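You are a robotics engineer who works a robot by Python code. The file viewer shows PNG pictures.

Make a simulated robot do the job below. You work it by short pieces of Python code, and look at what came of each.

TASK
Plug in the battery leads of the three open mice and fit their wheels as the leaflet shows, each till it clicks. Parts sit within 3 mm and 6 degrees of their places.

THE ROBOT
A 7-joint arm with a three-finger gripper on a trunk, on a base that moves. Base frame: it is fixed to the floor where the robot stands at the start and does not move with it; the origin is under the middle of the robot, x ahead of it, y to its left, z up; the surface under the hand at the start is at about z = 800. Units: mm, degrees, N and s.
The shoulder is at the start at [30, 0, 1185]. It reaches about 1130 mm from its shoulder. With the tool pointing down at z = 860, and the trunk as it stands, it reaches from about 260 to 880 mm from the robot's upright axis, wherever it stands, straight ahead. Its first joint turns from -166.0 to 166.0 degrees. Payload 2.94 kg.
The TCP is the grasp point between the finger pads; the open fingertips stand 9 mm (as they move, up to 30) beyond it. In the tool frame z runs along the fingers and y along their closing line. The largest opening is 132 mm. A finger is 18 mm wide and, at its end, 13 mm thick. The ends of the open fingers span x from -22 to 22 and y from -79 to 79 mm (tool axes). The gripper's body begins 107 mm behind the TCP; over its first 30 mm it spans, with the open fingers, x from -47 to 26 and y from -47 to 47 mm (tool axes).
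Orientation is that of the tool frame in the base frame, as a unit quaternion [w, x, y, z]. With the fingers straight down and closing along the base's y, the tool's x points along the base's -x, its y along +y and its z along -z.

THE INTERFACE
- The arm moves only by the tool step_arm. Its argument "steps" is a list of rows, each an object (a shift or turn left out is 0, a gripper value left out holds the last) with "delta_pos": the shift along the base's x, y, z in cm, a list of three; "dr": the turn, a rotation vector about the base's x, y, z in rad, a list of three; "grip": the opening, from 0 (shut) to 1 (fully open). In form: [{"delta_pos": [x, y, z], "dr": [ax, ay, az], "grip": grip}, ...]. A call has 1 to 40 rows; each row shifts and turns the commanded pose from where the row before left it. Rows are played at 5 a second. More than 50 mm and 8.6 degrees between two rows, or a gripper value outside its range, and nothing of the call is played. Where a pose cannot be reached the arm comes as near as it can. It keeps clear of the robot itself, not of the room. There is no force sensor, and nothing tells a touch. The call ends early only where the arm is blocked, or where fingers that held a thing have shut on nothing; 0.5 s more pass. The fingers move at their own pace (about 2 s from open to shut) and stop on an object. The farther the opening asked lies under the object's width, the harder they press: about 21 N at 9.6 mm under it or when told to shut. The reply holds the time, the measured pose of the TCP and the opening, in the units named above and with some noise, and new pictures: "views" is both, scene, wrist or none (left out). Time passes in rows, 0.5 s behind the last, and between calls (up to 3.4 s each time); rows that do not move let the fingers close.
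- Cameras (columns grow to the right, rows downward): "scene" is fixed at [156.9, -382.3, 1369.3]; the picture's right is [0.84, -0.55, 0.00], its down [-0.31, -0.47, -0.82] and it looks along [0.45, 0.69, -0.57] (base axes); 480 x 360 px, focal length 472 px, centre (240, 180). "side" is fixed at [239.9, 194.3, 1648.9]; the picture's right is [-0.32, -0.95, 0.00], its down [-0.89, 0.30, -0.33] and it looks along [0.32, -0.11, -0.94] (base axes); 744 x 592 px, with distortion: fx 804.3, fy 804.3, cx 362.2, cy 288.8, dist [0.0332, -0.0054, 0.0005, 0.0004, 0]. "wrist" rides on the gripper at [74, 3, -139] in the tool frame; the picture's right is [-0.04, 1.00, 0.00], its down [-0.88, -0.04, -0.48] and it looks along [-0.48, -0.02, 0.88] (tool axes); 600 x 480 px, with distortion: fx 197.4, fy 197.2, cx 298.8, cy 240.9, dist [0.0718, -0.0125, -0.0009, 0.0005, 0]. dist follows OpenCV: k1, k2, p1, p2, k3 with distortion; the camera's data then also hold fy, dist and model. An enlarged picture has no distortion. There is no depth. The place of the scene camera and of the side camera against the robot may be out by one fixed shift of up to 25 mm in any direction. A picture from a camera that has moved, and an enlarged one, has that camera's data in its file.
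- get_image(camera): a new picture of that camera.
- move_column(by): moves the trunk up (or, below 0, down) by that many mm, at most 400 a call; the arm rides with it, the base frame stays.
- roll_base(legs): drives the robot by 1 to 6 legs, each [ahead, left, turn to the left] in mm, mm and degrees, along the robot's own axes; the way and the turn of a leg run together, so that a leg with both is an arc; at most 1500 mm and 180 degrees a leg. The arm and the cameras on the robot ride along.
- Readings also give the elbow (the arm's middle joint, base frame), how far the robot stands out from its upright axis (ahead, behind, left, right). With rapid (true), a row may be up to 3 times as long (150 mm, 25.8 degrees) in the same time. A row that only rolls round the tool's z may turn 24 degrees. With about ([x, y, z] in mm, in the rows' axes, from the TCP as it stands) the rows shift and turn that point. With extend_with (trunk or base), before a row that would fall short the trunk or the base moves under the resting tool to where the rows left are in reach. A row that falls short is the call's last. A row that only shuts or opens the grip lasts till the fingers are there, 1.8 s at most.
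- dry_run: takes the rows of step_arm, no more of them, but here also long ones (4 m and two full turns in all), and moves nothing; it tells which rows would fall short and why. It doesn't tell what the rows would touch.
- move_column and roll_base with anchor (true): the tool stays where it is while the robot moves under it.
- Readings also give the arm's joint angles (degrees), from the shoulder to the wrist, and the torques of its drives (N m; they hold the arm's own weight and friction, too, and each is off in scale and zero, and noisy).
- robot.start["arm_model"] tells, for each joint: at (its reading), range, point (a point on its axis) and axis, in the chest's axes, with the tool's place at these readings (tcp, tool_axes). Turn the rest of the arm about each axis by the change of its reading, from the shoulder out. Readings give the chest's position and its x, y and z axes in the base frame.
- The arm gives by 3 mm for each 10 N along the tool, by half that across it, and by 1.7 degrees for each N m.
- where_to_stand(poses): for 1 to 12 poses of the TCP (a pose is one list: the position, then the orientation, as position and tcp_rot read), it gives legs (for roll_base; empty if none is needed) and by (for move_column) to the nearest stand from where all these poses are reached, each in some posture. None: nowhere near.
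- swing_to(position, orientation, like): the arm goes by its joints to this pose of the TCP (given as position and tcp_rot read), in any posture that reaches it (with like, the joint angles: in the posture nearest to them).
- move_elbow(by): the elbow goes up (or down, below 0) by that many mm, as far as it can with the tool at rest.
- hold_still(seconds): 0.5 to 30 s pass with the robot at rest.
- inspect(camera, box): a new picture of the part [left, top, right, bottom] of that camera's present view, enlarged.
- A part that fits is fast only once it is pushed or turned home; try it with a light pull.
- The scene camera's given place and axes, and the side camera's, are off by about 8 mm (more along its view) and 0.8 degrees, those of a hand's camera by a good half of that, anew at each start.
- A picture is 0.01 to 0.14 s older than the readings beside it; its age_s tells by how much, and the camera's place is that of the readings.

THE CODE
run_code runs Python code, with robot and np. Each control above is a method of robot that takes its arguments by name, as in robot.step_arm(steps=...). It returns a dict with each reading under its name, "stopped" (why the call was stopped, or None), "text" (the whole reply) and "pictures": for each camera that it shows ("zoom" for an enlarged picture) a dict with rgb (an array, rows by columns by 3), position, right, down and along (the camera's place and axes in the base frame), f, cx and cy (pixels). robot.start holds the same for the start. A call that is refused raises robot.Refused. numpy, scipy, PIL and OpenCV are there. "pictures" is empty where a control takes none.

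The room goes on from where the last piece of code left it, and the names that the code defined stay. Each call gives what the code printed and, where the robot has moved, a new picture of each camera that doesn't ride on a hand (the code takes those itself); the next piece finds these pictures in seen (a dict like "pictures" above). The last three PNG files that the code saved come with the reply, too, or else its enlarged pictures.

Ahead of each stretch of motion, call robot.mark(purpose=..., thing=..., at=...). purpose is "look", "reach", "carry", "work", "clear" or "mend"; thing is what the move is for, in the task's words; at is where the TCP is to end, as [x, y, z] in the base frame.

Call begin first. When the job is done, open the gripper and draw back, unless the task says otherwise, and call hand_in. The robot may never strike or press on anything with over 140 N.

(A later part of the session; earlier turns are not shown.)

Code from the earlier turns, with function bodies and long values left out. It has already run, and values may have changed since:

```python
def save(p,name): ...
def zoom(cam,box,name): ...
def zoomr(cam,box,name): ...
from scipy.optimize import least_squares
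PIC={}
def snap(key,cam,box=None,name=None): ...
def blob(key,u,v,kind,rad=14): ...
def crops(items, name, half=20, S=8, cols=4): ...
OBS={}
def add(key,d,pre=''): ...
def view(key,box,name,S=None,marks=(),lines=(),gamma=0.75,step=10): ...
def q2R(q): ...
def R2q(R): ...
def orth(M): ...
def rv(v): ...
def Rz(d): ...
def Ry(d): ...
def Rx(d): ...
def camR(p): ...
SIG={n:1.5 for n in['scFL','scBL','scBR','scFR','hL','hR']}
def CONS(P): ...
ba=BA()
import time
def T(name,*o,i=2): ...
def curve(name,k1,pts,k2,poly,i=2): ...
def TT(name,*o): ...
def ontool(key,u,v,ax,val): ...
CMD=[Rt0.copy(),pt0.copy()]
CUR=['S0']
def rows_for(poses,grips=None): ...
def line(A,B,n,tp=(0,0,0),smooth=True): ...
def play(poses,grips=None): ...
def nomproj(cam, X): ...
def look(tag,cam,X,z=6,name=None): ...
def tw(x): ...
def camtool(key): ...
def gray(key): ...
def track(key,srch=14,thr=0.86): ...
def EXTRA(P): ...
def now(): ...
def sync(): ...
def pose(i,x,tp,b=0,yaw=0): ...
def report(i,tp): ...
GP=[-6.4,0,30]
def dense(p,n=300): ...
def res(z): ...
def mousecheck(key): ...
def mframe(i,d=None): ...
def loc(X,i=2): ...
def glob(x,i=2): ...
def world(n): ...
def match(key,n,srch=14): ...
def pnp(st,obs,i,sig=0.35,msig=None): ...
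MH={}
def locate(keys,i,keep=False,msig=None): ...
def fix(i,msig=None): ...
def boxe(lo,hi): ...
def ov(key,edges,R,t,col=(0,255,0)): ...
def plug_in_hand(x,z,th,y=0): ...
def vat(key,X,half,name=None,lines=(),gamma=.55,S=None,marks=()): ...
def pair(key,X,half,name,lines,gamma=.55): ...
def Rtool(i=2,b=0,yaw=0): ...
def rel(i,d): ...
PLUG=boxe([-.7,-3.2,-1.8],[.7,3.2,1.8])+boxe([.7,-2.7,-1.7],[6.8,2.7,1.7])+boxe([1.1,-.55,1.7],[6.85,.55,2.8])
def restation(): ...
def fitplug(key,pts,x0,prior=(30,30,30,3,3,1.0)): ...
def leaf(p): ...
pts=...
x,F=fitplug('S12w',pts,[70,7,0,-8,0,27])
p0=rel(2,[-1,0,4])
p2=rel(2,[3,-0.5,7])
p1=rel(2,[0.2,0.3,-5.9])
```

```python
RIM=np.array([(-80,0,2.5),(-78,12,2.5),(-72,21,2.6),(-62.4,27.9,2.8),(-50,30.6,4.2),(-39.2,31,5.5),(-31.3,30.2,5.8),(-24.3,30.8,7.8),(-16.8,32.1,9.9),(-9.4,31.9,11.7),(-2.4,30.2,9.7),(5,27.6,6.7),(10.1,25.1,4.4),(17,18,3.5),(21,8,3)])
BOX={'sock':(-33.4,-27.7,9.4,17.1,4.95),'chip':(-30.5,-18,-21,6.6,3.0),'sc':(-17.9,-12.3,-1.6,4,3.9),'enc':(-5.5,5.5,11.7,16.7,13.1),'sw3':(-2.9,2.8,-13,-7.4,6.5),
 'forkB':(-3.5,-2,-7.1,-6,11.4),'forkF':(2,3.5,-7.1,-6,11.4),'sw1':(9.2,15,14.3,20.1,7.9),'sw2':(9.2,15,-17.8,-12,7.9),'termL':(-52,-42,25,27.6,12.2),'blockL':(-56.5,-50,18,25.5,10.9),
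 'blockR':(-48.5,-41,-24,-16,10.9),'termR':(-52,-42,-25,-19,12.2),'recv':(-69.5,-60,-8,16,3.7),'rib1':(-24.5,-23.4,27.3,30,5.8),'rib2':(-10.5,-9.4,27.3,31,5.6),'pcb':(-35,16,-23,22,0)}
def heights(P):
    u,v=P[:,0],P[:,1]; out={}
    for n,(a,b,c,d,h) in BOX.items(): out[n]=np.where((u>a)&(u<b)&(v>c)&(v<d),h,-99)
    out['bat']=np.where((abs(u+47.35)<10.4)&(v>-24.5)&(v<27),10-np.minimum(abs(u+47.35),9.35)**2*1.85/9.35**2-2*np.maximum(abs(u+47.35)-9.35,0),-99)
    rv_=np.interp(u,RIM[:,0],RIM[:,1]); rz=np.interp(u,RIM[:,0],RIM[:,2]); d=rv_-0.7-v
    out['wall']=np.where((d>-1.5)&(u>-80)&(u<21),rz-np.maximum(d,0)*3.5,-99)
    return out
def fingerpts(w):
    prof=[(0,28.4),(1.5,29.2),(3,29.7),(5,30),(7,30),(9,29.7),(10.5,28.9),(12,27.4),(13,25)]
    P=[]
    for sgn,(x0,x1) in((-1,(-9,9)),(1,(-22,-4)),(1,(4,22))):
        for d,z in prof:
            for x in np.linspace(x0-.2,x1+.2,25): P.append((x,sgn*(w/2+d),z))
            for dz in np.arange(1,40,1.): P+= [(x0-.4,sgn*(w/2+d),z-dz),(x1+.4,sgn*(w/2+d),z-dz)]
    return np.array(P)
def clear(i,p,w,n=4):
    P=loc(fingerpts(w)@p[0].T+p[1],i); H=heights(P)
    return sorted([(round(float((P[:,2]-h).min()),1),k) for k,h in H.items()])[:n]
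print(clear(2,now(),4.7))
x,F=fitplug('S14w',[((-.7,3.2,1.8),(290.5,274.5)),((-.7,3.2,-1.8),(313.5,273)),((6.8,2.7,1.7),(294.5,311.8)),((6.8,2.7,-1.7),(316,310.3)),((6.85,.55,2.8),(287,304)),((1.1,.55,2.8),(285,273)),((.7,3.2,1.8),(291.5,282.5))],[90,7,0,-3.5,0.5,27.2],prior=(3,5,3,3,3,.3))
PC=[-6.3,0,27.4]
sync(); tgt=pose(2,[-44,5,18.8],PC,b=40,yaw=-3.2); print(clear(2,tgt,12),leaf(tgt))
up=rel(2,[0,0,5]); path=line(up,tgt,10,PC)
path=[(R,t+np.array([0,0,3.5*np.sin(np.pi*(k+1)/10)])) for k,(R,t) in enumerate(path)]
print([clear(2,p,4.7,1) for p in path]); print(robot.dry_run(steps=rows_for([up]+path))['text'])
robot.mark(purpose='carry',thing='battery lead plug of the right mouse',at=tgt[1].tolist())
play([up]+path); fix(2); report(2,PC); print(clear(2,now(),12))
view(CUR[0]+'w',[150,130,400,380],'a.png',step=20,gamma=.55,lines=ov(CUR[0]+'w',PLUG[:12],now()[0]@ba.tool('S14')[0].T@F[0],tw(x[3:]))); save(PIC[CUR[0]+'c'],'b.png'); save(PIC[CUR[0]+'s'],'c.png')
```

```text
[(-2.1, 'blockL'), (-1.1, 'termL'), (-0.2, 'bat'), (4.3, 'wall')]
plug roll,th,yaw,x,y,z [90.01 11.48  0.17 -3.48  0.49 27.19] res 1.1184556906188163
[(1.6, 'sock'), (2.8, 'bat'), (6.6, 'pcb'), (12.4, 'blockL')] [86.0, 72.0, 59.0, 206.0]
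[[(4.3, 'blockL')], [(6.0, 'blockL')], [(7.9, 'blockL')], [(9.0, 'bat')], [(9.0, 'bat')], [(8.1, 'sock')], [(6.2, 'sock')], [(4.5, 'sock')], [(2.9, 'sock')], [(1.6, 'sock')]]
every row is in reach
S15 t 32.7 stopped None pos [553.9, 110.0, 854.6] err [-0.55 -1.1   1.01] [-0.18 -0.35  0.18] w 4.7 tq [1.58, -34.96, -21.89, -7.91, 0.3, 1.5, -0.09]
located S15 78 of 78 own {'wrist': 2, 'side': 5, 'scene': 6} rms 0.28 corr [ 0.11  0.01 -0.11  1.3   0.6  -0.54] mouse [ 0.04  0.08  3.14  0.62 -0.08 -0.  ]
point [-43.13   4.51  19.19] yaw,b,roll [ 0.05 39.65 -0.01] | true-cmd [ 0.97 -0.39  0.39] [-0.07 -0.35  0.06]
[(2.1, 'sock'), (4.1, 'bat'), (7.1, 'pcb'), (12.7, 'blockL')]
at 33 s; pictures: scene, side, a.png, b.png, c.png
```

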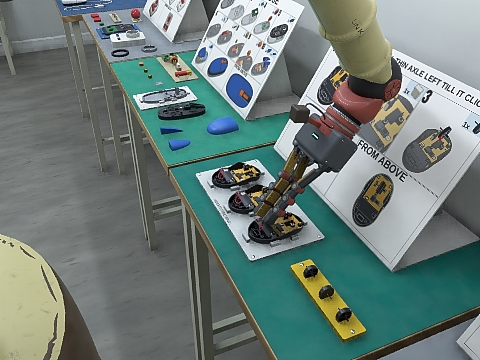

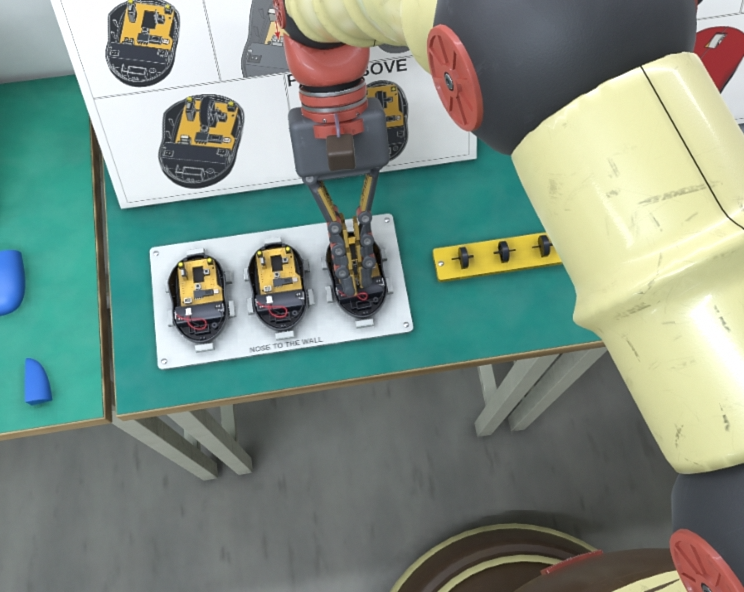

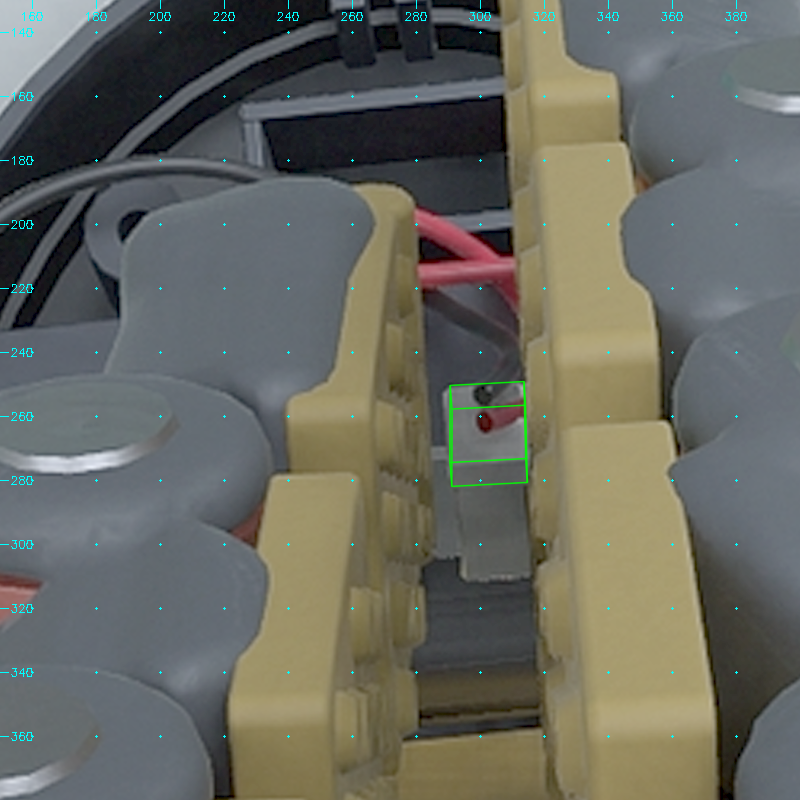

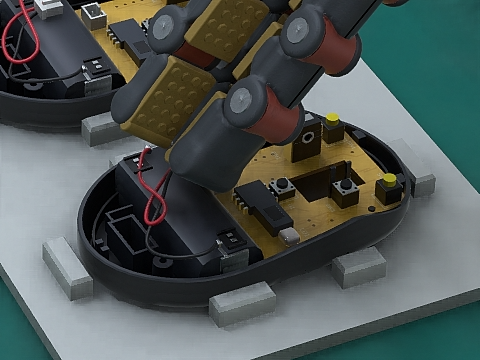

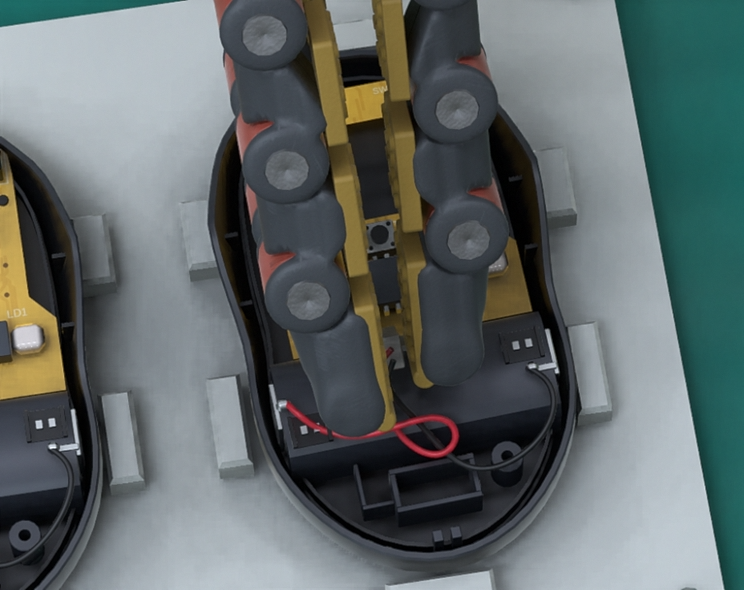

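```python
view('S15s',[290,270,500,450],'a.png',step=20,gamma=.6)
for p in [(394,421),(394,428),(388,432),(375,433),(355,436),(335,430),(320,416),(314,400),(388,405),(310,301)]: print('F',p,ontool('S15s',*p,0,22))
for p in [(415,382),(420,388),(432,386),(450,387),(470,380),(482,365),(484,350),(468,241)]: print('T',p,ontool('S15s',*p,0,9))
print(ontool('S15s',310,301,0,23.3),ontool('S15s',468,241,0,10.4))
save(PIC['S15w'],'b.png')
R,t=now(); pair('S15s',tw(PC),40,'c.png',ov('S15s',PLUG,R@ba.tool('S14')[0].T@F[0],tw(x[3:])))
```

```text
F (394, 421) [22.    2.72 26.21]
F (394, 428) [22.    2.87 27.65]
F (388, 432) [22.    4.02 28.29]
F (375, 433) [22.    6.34 28.09]
F (355, 436) [22.    9.94 28.09]
F (335, 430) [22.   13.33 26.24]
F (320, 416) [22.   15.65 22.92]
F (314, 400) [22.   16.33 19.47]
F (388, 405) [22.    3.43 22.75]
F (310, 301) [22.   14.72 -0.54]
T (415, 382) [ 9.   -2.56 26.58]
T (420, 388) [ 9.   -3.32 27.98]
T (432, 386) [ 9.   -5.52 27.94]
T (450, 387) [ 9.   -8.73 28.71]
T (470, 380) [  9.   -12.47  27.87]
T (482, 365) [  9.   -14.93  25.14]
T (484, 350) [  9.   -15.59  22.1 ]
T (468, 241) [  9.   -14.92  -0.55]
[23.3  14.77 -1.28] [ 10.4  -14.82  -1.33]
at 33 s; pictures: a.png, b.png, c.png
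```

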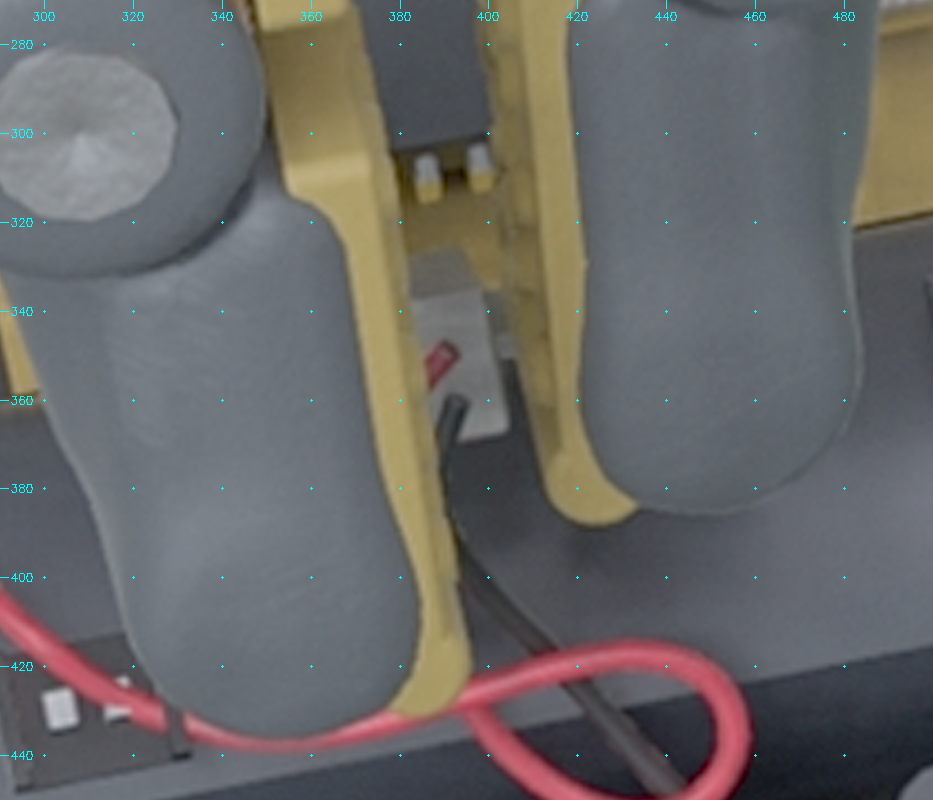

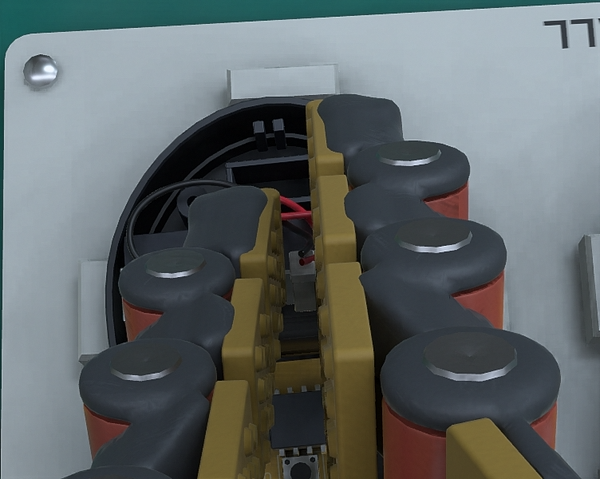

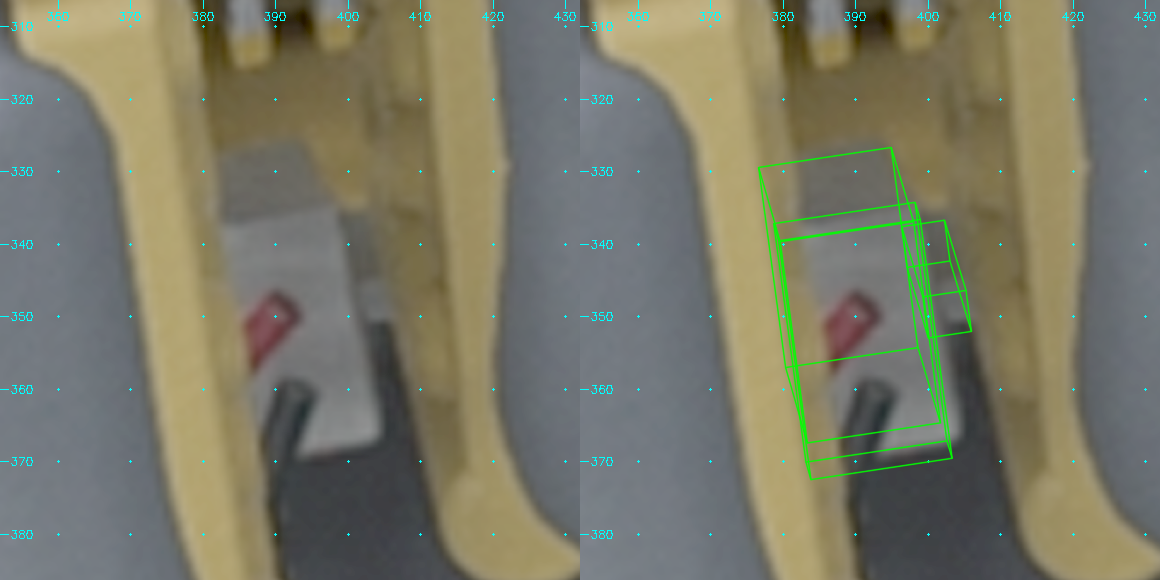

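```python
def keepobs(st,skip):
    s_=set()
    for (k,n),m in MH[st]['obs'].items():
        if PIC[k]['cam']=='wrist' and not any(n.startswith(p) for p in skip) and n not in s_:
            s_.add(n); OBS[(k,n)]=m[:2]; SIG[(k,n)]=.35
keepobs('S15',['m2']); keepobs('S13',['m2'])
add('S15s',dict(gP1=(309.5,301),gP2=(287,169),gT1=(468,241),gT2=(457,109)),'t.')
add('S15w',dict(gP1=(410,150.5),gP2=(432,233),gT1=(175,262),gT2=(145,357.5)),'t.')
add('S15c',dict(gT1=(239,103),gT2=(297,29),gP1=(161,27)),'t.')
for (k,n) in OBS:
    if n[:3]=='t.g': SIG[(k,n)]=.7
crops([(k,u,v,n) for (k,n),(u,v) in OBS.items() if n[:3] in('t.g','t.n') or (n[:3]=='t.o' and n[3] in 'PT')],'a.png',half=32,S=3,cols=6)
P_old={k:v.copy() for k,v in ba.P.items()}
for n in list(ba.P):
    if n[:3]=='st:' and not any(PIC[k]['st']==n[3:] for k,_ in OBS): del ba.P[n]
t=time.time();ba.solve();print(time.time()-t)
for n in('side','scene','wrist','m','st','L:kFL','L:h','T:n','T:g','T:oP','T:oT','T:oA'): ba.show(n)
for n in P_old: ba.P.setdefault(n,P_old[n])
```

```text
cost 134.0 n 501 rms {'S13w1': 0.16, 'S13w2': 0.16, 'S13w3': 0.07, 'S15c': 0.6, 'S15s': 0.82, 'S15w': 0.29, 'S15w1': 0.22, 'S15w2': 0.14, 'S1cf': 1.29, 'S1w': 0.21, 'S1w2': 0.12, 'S1w3': 0.08, 'S1w4': 0.3, 'S1wf': 0.34, 'S2w': 0.13, 'S2w1': 0.13, 'S2w2': 0.16, 'S2w3': 0.08, 'c0f1': 1.04, 'c0f2': 1.43, 'c0m0': 0.3, 'c0m1': 0.25, 'c0m2': 0.33, 'c0w': 0.36, 's0m0': 0.13, 's0m1': 0.1, 's0m2': 0.24, 's0t': 0.05, 's0w': 0.47, 'sf': 0.54, 'sf2': 0.26, 'w0a': 0.24, 'w0b': 0.41, 'w0c': 0.56, 'w0f2': 0.69}
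bad [(('c0f2', 't.oP3'), [-1.8, 3.4]), (('S1cf', 't.nP1'), [0.5, -3.5])]
4.322005748748779
side [ 0.28 -0.18  0.01 10.35  6.55  1.72] +- [0.09 0.05 0.07 1.43 0.84 2.19]
scene [ -0.38  -0.27   0.11   0.67 -11.02 -11.15] +- [0.04 0.08 0.08 1.47 1.51 1.49]
wrist [-0.06 -0.69  0.66 -5.24  3.26 -2.37] +- [0.1  0.06 0.06 0.36 0.19 0.73]
mz [810.53] +- [0.72]
m0 [612.84 275.2   -9.55] +- [0.53 0.58 0.12]
m1 [598.18 188.45  -9.54] +- [0.47 0.41 0.12]
m2 [583.52 101.7   -9.55] +- [0.45 0.34 0.12]
st:S0 [ 0.03 -0.04  0.09 -0.44 -0.13 -0.28] +- [0.05 0.06 0.06 0.46 0.39 0.63]
st:S1 [ 0.09 -0.15 -0.01 -0.73 -0.41  0.54] +- [0.06 0.07 0.06 0.33 0.32 0.33]
st:S2 [ 0.05  0.03 -0.02 -0.08  0.36 -0.05] +- [0.06 0.07 0.06 0.34 0.32 0.37]
st:S13 [ 0.02  0.04 -0.04  0.65 -0.14 -0.17] +- [0.06 0.07 0.06 0.36 0.32 0.37]
st:S15 [ 0.08  0.01 -0.02  0.57  0.33 -0.02] +- [0.07 0.07 0.06 0.47 0.32 0.39]
L:kFL [-27.63  16.99   4.94] +- [0.18 0.1  0.12]
L:hole [-0.   11.57  8.45] +- [0.01 0.12 0.27]
T:nP1 [23.2  19.66  0.37] +- [0.23 0.16 0.68]
T:nP2 [ 23.29  20.35 -26.66] +- [0.26 0.17 0.77]
T:nT1 [ 10.36 -19.64   0.15] +- [0.24 0.16 0.65]
T:nT2 [ 10.51 -20.4  -26.19] +- [0.25 0.17 0.66]
T:nA [21.92  7.69 28.62] +- [0.28 0.2  0.73]
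T:gP1 [23.53 15.16 -1.52] +- [0.23 0.13 0.63]
T:gP2 [ 23.54  15.56 -27.9 ] +- [0.25 0.12 0.65]
T:gT1 [ 10.2  -14.86  -1.16] +- [0.25 0.12 0.64]
T:gT2 [ 10.78 -15.41 -27.91] +- [0.25 0.13 0.64]
T:oP1 [ 23.24  78.59 -20.38] +- [0.23 0.24 0.62]
T:oP2 [ 23.29  79.13 -46.66] +- [0.24 0.25 0.63]
T:oP3 [ 23.42  80.04 -72.27] +- [0.26 0.26 0.67]
T:oT1 [ 10.35 -78.68 -20.01] +- [0.24 0.26 0.62]
T:oT2 [ 10.5  -79.16 -46.33] +- [0.25 0.26 0.63]
T:oT3 [ 10.25 -79.94 -72.17] +- [0.29 0.26 0.66]
T:oA [22.06 66.42  8.36] +- [0.22 0.28 0.53]
T:oA2 [ 22.01  67.48 -15.61] +- [0.23 0.31 0.64]
at 33 s; pictures: a.png
```

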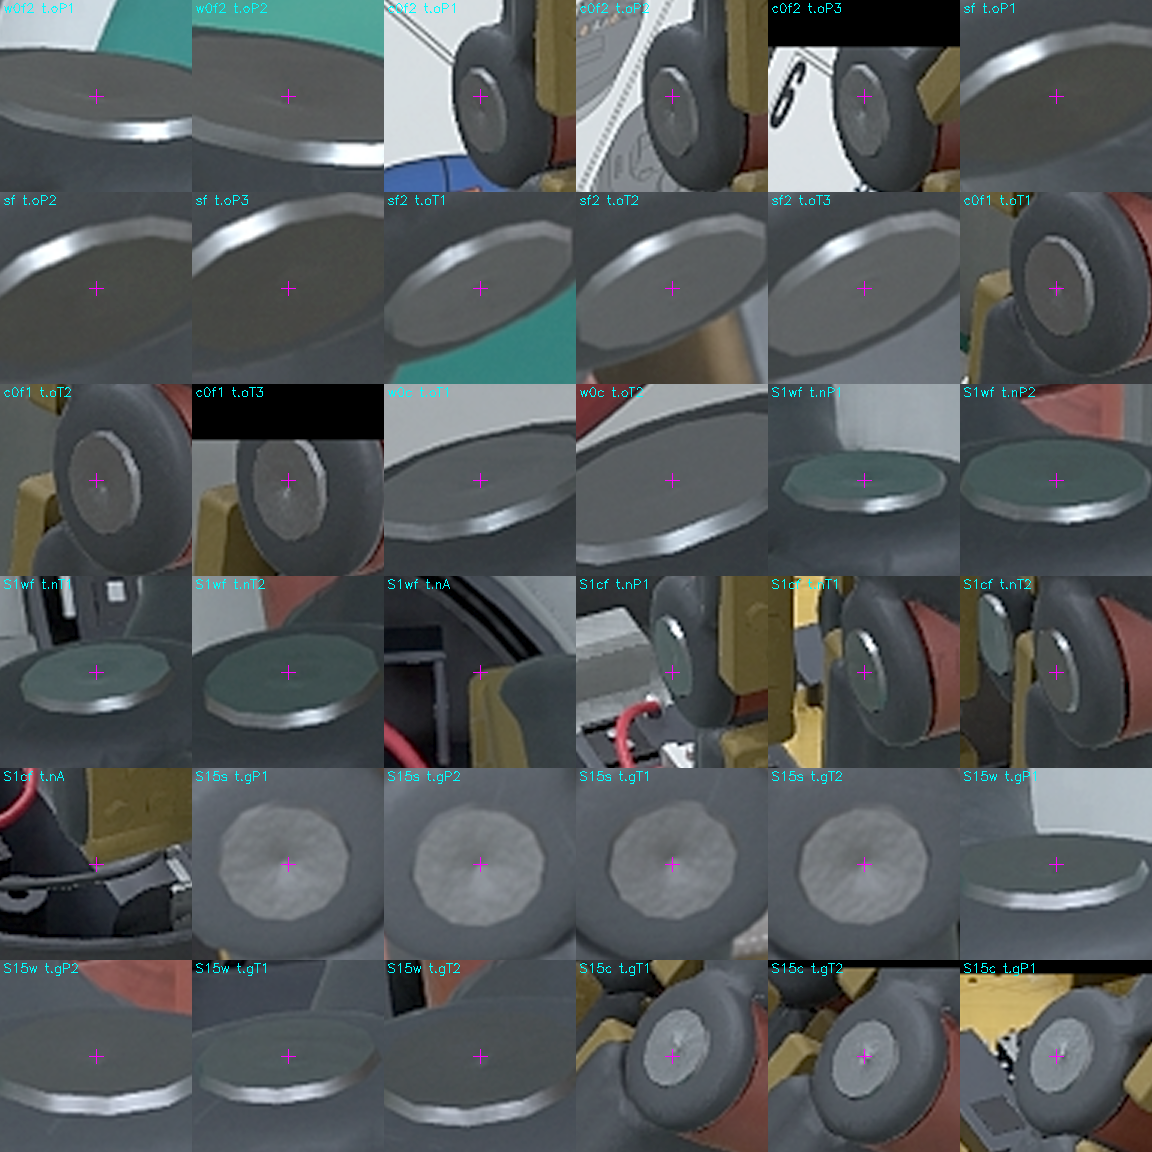

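```python
def ztip(w): return 28.3+0.1*(min(w,22)-4.7)
def fingerpts(w):
    prof=[(0,-1.8),(0.4,-.6),(1.6,0),(3,0),(4.5,.1),(6,.2),(7.3,.1),(8.5,-.2),(10.5,-1.3),(11.5,-2.3),(12.3,-3.5),(13,-6)]
    P=[]
    for sgn,(x0,x1) in((-1,(-9,9)),(1,(-22,-4)),(1,(4,22))):
        for d,z in prof:
            z+=ztip(w)
            for x in np.linspace(x0,x1,25): P.append((x,sgn*(w/2+d),z))
            for dz in np.arange(1,40,1.): P+= [(x0-.4,sgn*(w/2+d),z-dz),(x1+.4,sgn*(w/2+d),z-dz)]
    return np.array(P)
restation(); fix(2); report(2,PC)
sync(); p1=rel(2,[-1.1,0,-2.0]); print(clear(2,p1,12))
play(line(CMD,p1,2)+[p1,p1,p1],[None,None,None,12,None]); fix(2); report(2,PC); print(clear(2,now(),12))
R,t=now(); Fp=(R@ba.tool('S14')[0].T@F[0],tw(x[3:]))
pair(CUR[0]+'w',tw(PC),55,'a.png',ov(CUR[0]+'w',PLUG,*Fp)); pair(CUR[0]+'s',tw(PC),55,'b.png',ov(CUR[0]+'s',PLUG,*Fp))
```

```text
located S16 76 of 76 own {'wrist': 2, 'side': 5, 'scene': 6} rms 0.21 corr [-0.02 -0.03 -0.02 -0.08  0.02  0.07] mouse [ 0.04  0.05  3.09  0.62 -0.09  0.01]
point [-43.19   4.48  18.96] yaw,b,roll [-0.01 39.6  -0.08] | true-cmd [ 0.24 -0.81  0.97] [-0.13 -0.38  0.13]
[(0.6, 'sock'), (1.8, 'bat'), (5.5, 'pcb'), (11.3, 'blockL')]
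S17 t 34.0 stopped None pos [551.3, 110.9, 852.5] err [-2.01  0.37 -0.15] [-0.08  0.18 -0.07] w 12.0 tq [0.4, -34.98, -21.66, -7.55, 0.34, 1.57, -0.06]
located S17 96 of 96 own {'wrist': 16, 'side': 10, 'scene': 7} rms 0.27 corr [ 0.01 -0.12  0.07  1.76 -0.07 -0.47] mouse [ 0.05  0.08  3.08  0.6  -0.06  0.01]
point [-44.58   4.74  16.34] yaw,b,roll [-0.08 39.65 -0.19] | true-cmd [-0.32  0.22 -0.61] [-0.08  0.06 -0.  ]
[(-0.1, 'sock'), (1.0, 'bat'), (4.9, 'pcb'), (10.6, 'blockL')]
at 34 s; pictures: scene, side, a.png, b.png
```

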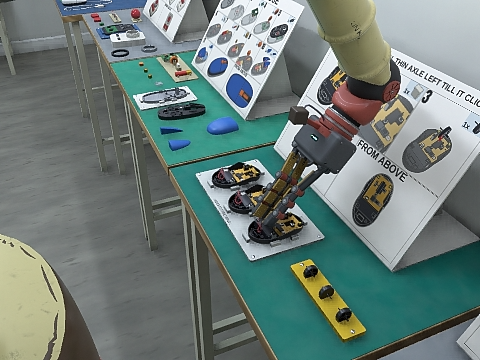

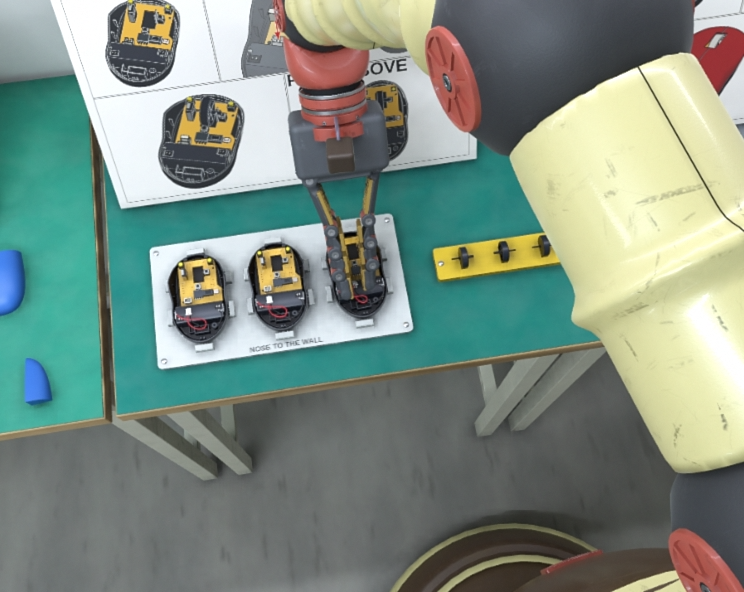

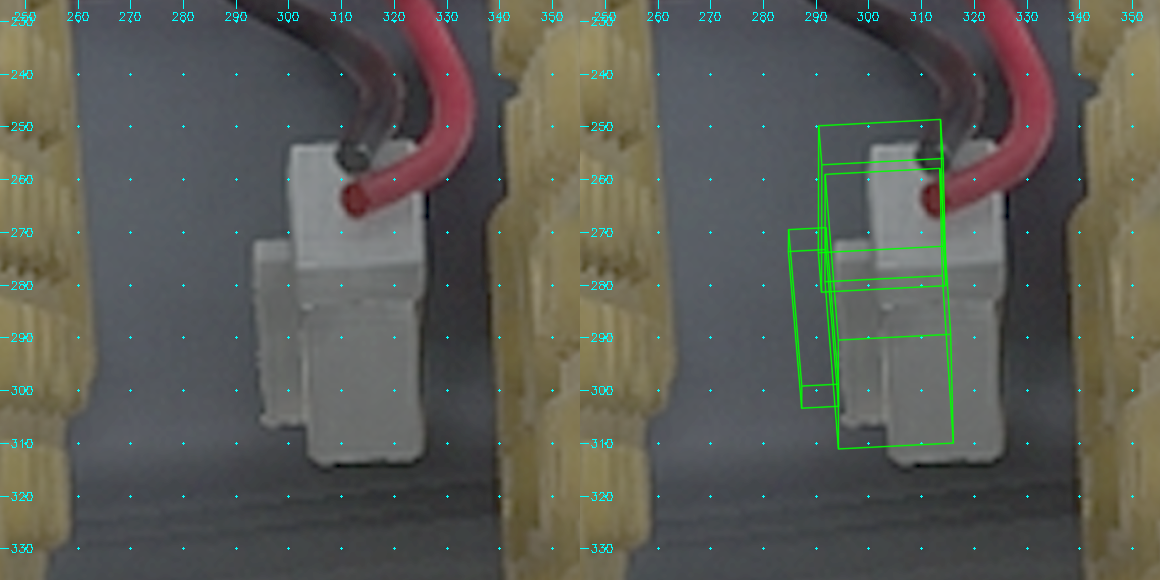

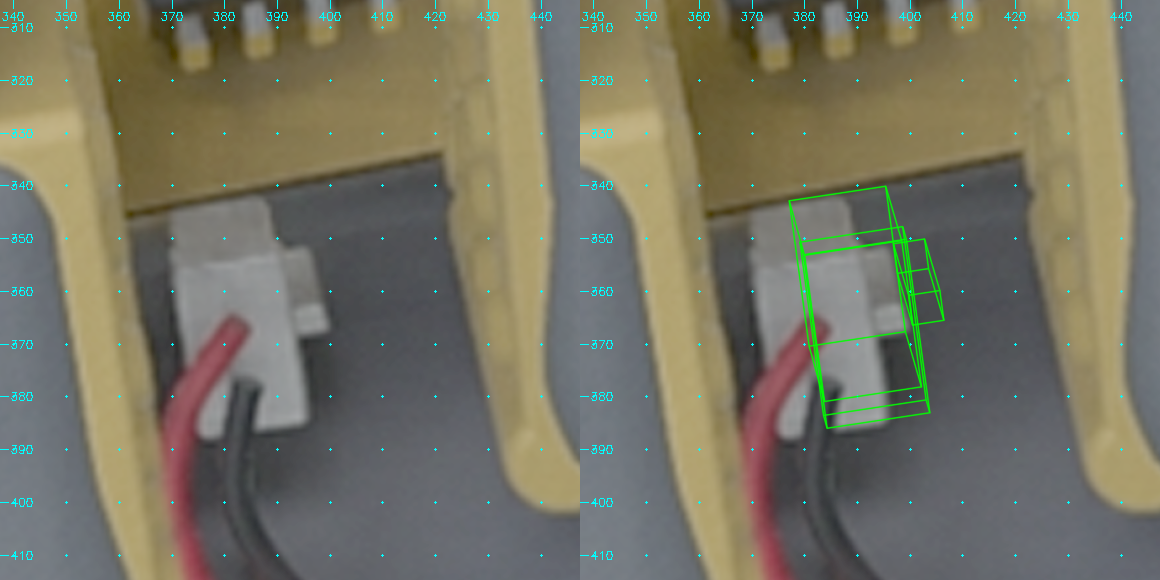

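```python
def fitw(i,obs,R0,t0,prior=(10,10,10,3,3,3)):
    # plug pose in world from several pictures; R0,t0 start (world)
    fr=lambda x:(rv(np.radians(x[:3]))@R0,t0+x[3:])
    def res(x):
        Rp,tp=fr(x); e=[(ba.proj(k,np.array([p[0] for p in ps],float)@Rp.T+tp)-np.array([p[1] for p in ps],float)).ravel()/.5 for k,ps in obs.items()]
        return np.concatenate(e+[x/np.array(prior)])
    r=least_squares(res,np.zeros(6)); F=fr(r.x); showplug(i,F); print('maxres',np.abs(r.fun[:-6]).max()*.5); return F
def showplug(i,F):
    M=mframe(i)[0].T@F[0]; print('flange',loc(F[1],i),'mid',loc(F[1]+3.05*F[0][:,0],i),'tip',loc(F[1]+6.8*F[0][:,0],i),'axis',M[:,0],'psi',round(np.degrees(np.arcsin(-M[2,0])),1),'rib',M[:,2])
PF=fitw(2,{'S17w':[((-.7,-3.2,1.8),(300.5,253.5)),((-.7,3.2,1.8),(302,277)),((-.7,3.2,-1.8),(325.5,275.5)),((6.8,2.7,1.7),(304.5,314.3)),((6.8,2.7,-1.7),(326,313)),((6.85,.55,2.8),(295.5,307)),((1.1,-.55,2.8),(293.5,272))],
 'S17s':[((-.7,3.2,1.8),(391,353)),((-.7,3.2,-1.8),(370.5,355)),((-.7,-3.2,1.8),(396,385)),((6.8,2.7,1.7),(387.5,342.5)),((6.8,2.7,-1.7),(369.5,344.5)),((1.1,-.55,2.8),(400,367.5)),((6.85,.55,2.8),(396,351.5))]},*Fp)
restation(); fix(2)
pair(CUR[0]+'w',tw(PC),55,'a.png',ov(CUR[0]+'w',PLUG,*PF)); pair(CUR[0]+'s',tw(PC),55,'b.png',ov(CUR[0]+'s',PLUG,*PF))
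for b in(-10,-15,-20,-25):
    print(b,[(z,clear(2,pose(2,[-45.3,6.3,z],[-6.4,0,26.3],b=b,yaw=-3.1),11,3)) for z in(14.5,15.5,16.5)])
```

```text
flange [-46.27   6.81  16.97] mid [-44.33   6.63  14.62] tip [-41.95   6.4   11.73] axis [ 0.63 -0.06 -0.77] psi 50.4 rib [-0.04 -1.    0.05]
maxres 1.650158420465118
located S18 93 of 93 own {'wrist': 16, 'side': 10, 'scene': 7} rms 0.27 corr [-0.    0.02  0.01  0.03  0.01 -0.  ] mouse [ 0.05  0.07  3.08  0.6  -0.07  0.01]
-10 [(14.5, [(-1.3, 'blockL'), (0.9, 'bat'), (3.8, 'recv')]), (15.5, [(-0.3, 'blockL'), (1.9, 'bat'), (4.8, 'recv')]), (16.5, [(0.7, 'blockL'), (2.9, 'bat'), (5.8, 'recv')])]
-15 [(14.5, [(-2.4, 'blockL'), (-0.0, 'bat'), (1.5, 'recv')]), (15.5, [(-1.4, 'blockL'), (1.0, 'bat'), (2.5, 'recv')]), (16.5, [(-0.4, 'blockL'), (2.0, 'bat'), (3.5, 'recv')])]
-20 [(14.5, [(-3.7, 'blockL'), (-1.1, 'bat'), (-0.9, 'recv')]), (15.5, [(-2.7, 'blockL'), (-0.1, 'bat'), (0.1, 'recv')]), (16.5, [(-1.7, 'blockL'), (0.9, 'bat'), (1.1, 'recv')])]
-25 [(14.5, [(-5.0, 'blockL'), (-3.6, 'recv'), (-2.4, 'bat')]), (15.5, [(-4.0, 'blockL'), (-2.6, 'recv'), (-1.4, 'bat')]), (16.5, [(-3.0, 'blockL'), (-1.6, 'recv'), (-0.4, 'bat')])]
at 34 s; pictures: a.png, b.png
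```

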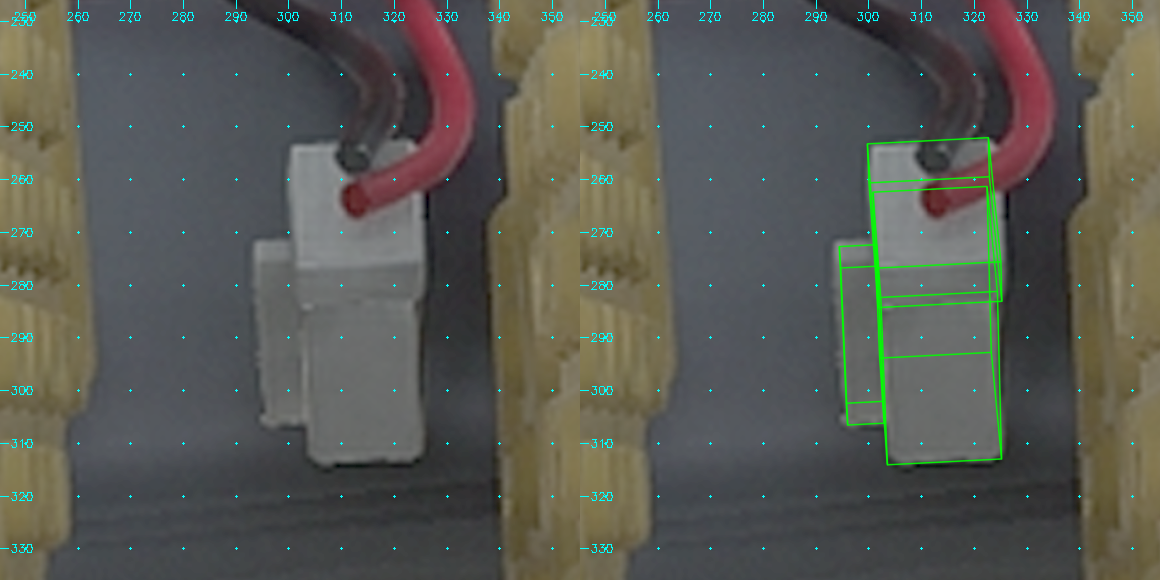

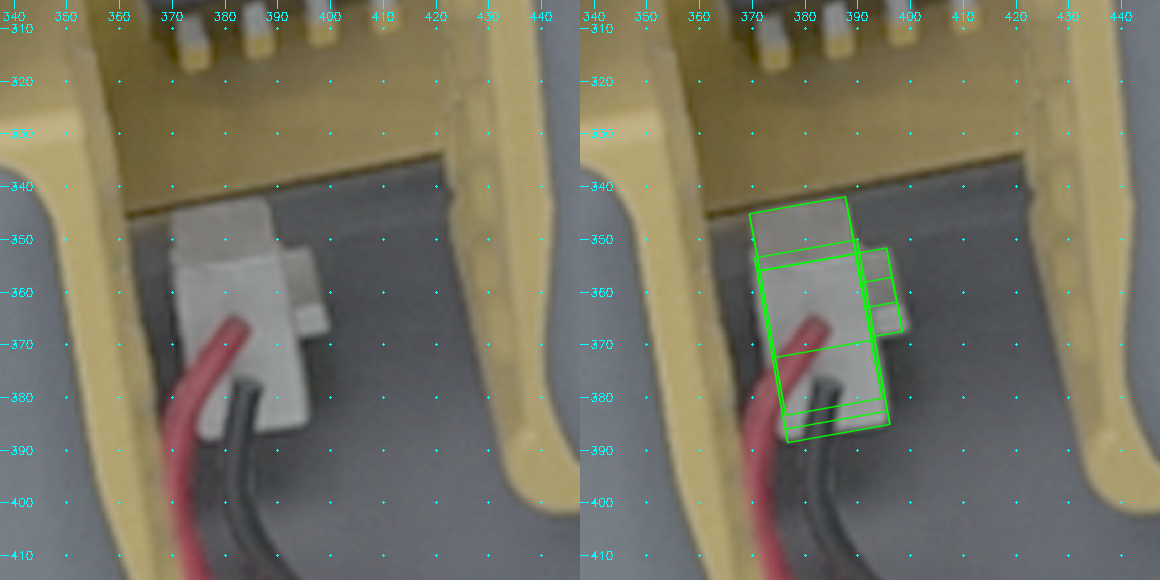

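```python
LP=[-6.4,0,26.5]
sync(); tgt=pose(2,[-44.9,5.2,15.7],LP,b=-10,yaw=-3.1); path=line(CMD,tgt,10,LP)
path=[(R,t+np.array([0,0,2.5*np.sin(np.pi*(k+1)/10)**.7 if k<9 else 0])) for k,(R,t) in enumerate(path)]
print([clear(2,p,12,1) for p in path])
robot.mark(purpose='reach',thing='battery lead plug of the right mouse',at=tgt[1].tolist())
play(path); fix(2); report(2,LP); print(clear(2,now(),12))
pair(CUR[0]+'w',tw(PC),55,'a.png',ov(CUR[0]+'w',PLUG,*PF)); pair(CUR[0]+'c',tw(PC),55,'b.png',ov(CUR[0]+'c',PLUG,*PF))
```

```text
[[(1.2, 'sock')], [(2.4, 'sock')], [(3.9, 'sock')], [(5.5, 'bat')], [(5.9, 'bat')], [(5.9, 'bat')], [(4.6, 'blockL')], [(2.8, 'blockL')], [(1.4, 'blockL')], [(-0.0, 'blockL')]]
S19 t 36.5 stopped None pos [528.5, 114.7, 852.3] err [-1.06 -0.45  1.05] [ 0.05  0.1  -0.1 ] w 12.0 tq [0.52, -24.38, -19.08, -7.16, 0.15, -0.14, -0.13]
located S19 81 of 82 own {'wrist': 8, 'side': 2, 'scene': 10} rms 0.21 corr [ 0.04  0.06 -0.01  0.13  0.46 -1.16] mouse [ 0.02  0.03  3.1   0.44 -0.08 -0.  ]
point [-45.73   5.11  15.58] yaw,b,roll [-0.14 -9.84  0.06] | true-cmd [-1.   -0.14 -0.15] [ 0.08  0.15 -0.12]
[(0.1, 'blockL'), (2.3, 'bat'), (5.2, 'recv'), (5.5, 'wall')]
at 37 s; pictures: scene, side, a.png, b.png
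```

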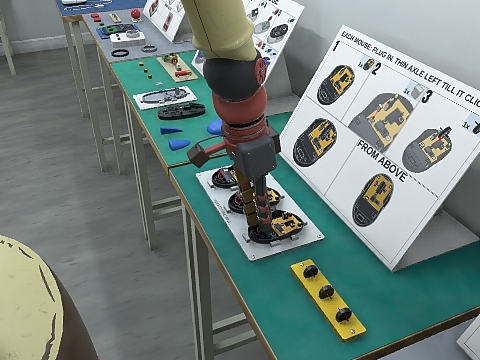

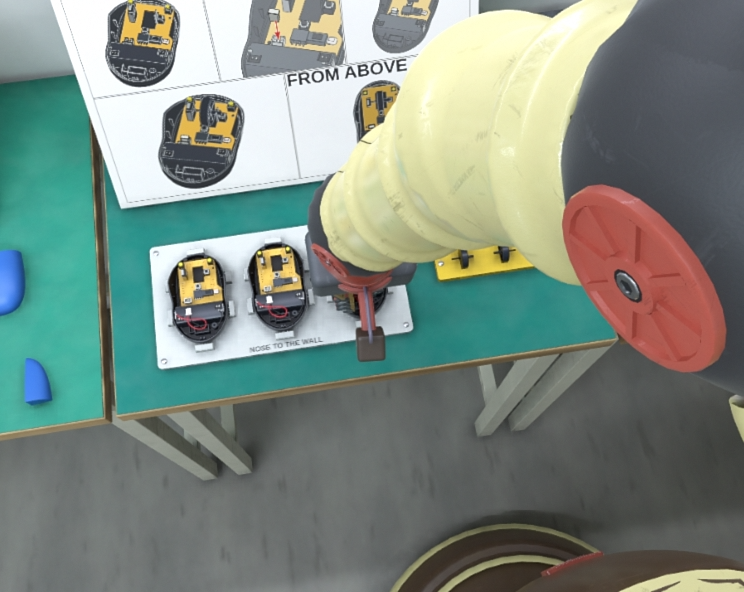

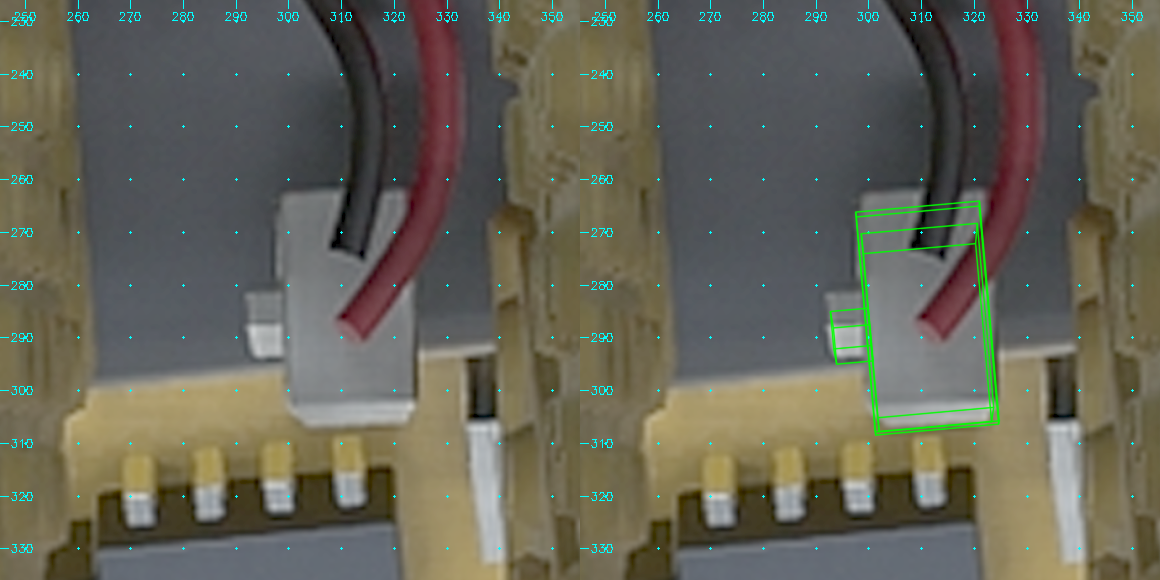

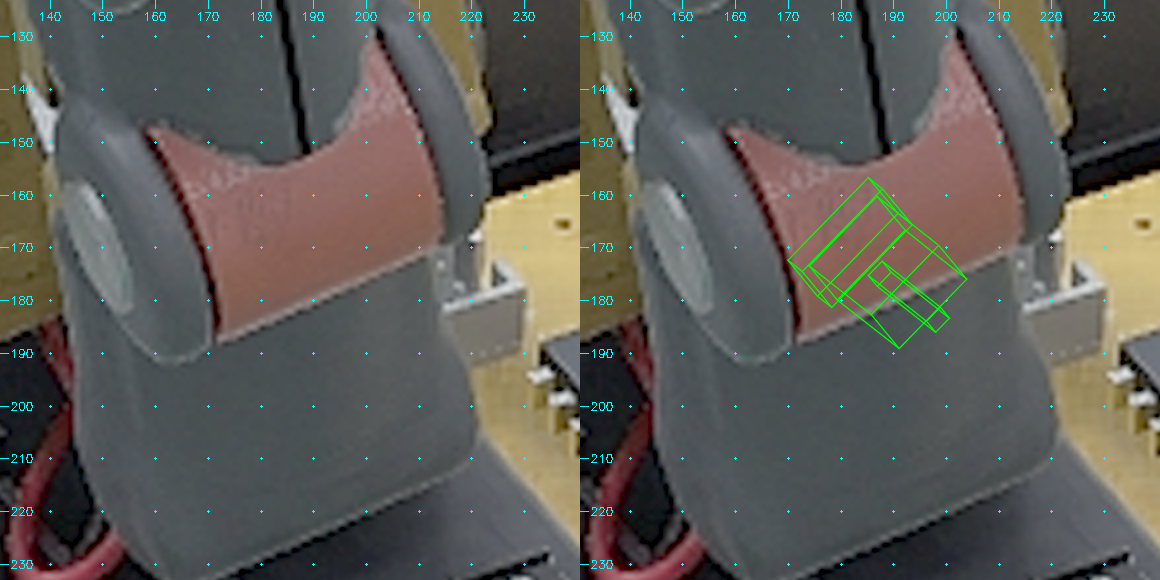

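```python
sync(); p1=rel(2,[0.2,0.3,-0.4])
play([p1,p1,p1],[0.8,None,None]); fix(2); report(2,LP)
vat(CUR[0]+'w',tw([-6,0,27]),45,'a.png')
def zmin(i,u,v,tp,w,b,yaw):
    c=clear(i,pose(i,[u,v,20],tp,b=b,yaw=yaw),w,3); return round(20-c[0][0],1),[(round(a-c[0][0],1),k) for a,k in c]
for b in(10,14,18,22,26,30): print('insert',b,zmin(2,-30.5,13.2,LP,6.4,b,0),zmin(2,-30.5,13.2,LP,10,b,0))
for yaw in(30,45,60,90):
    for u,v in((-44,0),(-44,5),(-42.5,0)): print('set',yaw,u,v,zmin(2,u,v,LP,10,31,yaw),'| regrip',zmin(2,u,v,LP,11,18,yaw-90))
```

```text
S20 t 37.7 stopped None pos [529.0, 116.8, 851.1] err [0.13 1.37 0.36] [-0.03  0.06  0.01] w 5.1 tq [0.7, -24.65, -18.45, -6.53, -0.02, -0.23, -0.11]
located S20 69 of 70 own {'wrist': 2, 'side': 1, 'scene': 10} rms 0.2 corr [-0.02  0.05 -0.02 -0.21 -0.92 -0.31] mouse [ 0.01  0.03  3.15  0.43 -0.1  -0.  ]
point [-45.68   5.84  15.22] yaw,b,roll [-0.14 -9.74 -0.01] | true-cmd [-0.2   0.4   0.03] [-0.05  0.11 -0.01]
insert 10 (10.8, [(0.0, 'termL'), (1.2, 'bat'), (1.3, 'blockL')]) (12.5, [(0.0, 'termL'), (2.5, 'bat'), (2.5, 'blockL')])
insert 14 (10.0, [(0.0, 'termL'), (1.2, 'bat'), (1.9, 'blockL')]) (11.7, [(0.0, 'termL'), (1.5, 'wall'), (2.6, 'bat')])
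insert 18 (9.2, [(0.0, 'termL'), (1.1, 'bat'), (1.4, 'rib1')]) (11.3, [(0.0, 'wall'), (0.5, 'termL'), (2.3, 'rib1')])
insert 22 (8.2, [(0.0, 'rib1'), (0.1, 'termL'), (0.4, 'pcb')]) (12.4, [(0.0, 'wall'), (2.4, 'termL'), (2.9, 'rib1')])
insert 26 (8.7, [(0.0, 'pcb'), (0.0, 'rib1'), (0.9, 'sock')]) (13.4, [(0.0, 'wall'), (3.1, 'rib1'), (4.2, 'termL')])
insert 30 (9.6, [(0.0, 'pcb'), (0.4, 'rib1'), (1.7, 'sock')]) (14.4, [(0.0, 'wall'), (3.7, 'rib1'), (4.6, 'pcb')])
set 30 -44 0 (18.9, [(0.0, 'bat'), (8.5, 'sock'), (10.4, 'blockR')]) | regrip (13.0, [(0.0, 'bat'), (2.7, 'chip'), (5.3, 'termL')])
set 30 -44 5 (19.1, [(0.0, 'termL'), (0.2, 'bat'), (5.8, 'blockL')]) | regrip (13.0, [(0.0, 'bat'), (2.7, 'chip'), (3.6, 'termL')])
set 30 -42.5 0 (18.3, [(0.0, 'bat'), (5.3, 'sock'), (8.8, 'pcb')]) | regrip (13.1, [(0.0, 'bat'), (2.8, 'chip'), (5.4, 'termL')])
set 45 -44 0 (19.9, [(0.0, 'bat'), (5.4, 'blockL'), (6.0, 'termL')]) | regrip (13.1, [(0.0, 'bat'), (2.8, 'chip'), (5.2, 'blockL')])
set 45 -44 5 (21.1, [(0.0, 'termL'), (1.2, 'bat'), (5.1, 'blockL')]) | regrip (13.1, [(0.0, 'bat'), (2.8, 'chip'), (3.3, 'sock')])
set 45 -42.5 0 (19.6, [(0.0, 'bat'), (5.7, 'termL'), (12.2, 'blockR')]) | regrip (13.2, [(0.0, 'bat'), (2.9, 'chip'), (5.7, 'blockL')])
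set 60 -44 0 (20.2, [(0.0, 'bat'), (0.4, 'blockL'), (8.0, 'termL')]) | regrip (13.3, [(0.0, 'bat'), (3.0, 'chip'), (4.3, 'sock')])
set 60 -44 5 (20.2, [(0.0, 'bat'), (0.2, 'blockL'), (0.6, 'termL')]) | regrip (13.3, [(0.0, 'bat'), (2.1, 'sock'), (3.2, 'chip')])
set 60 -42.5 0 (20.2, [(0.0, 'bat'), (1.2, 'blockL'), (8.0, 'termL')]) | regrip (13.3, [(0.0, 'bat'), (2.3, 'blockR'), (3.0, 'chip')])
set 90 -44 0 (19.8, [(0.0, 'bat'), (7.9, 'blockL'), (8.0, 'recv')]) | regrip (12.9, [(0.0, 'bat'), (0.1, 'blockR'), (0.6, 'sock')])
set 90 -44 5 (20.3, [(0.0, 'blockL'), (0.5, 'bat'), (10.1, 'recv')]) | regrip (12.9, [(0.0, 'bat'), (0.6, 'sock'), (3.1, 'blockL')])
set 90 -42.5 0 (20.0, [(0.0, 'bat'), (8.1, 'blockL'), (11.4, 'recv')]) | regrip (12.5, [(0.0, 'blockR'), (0.1, 'bat'), (0.2, 'sock')])
at 38 s; pictures: scene, side, a.png
```

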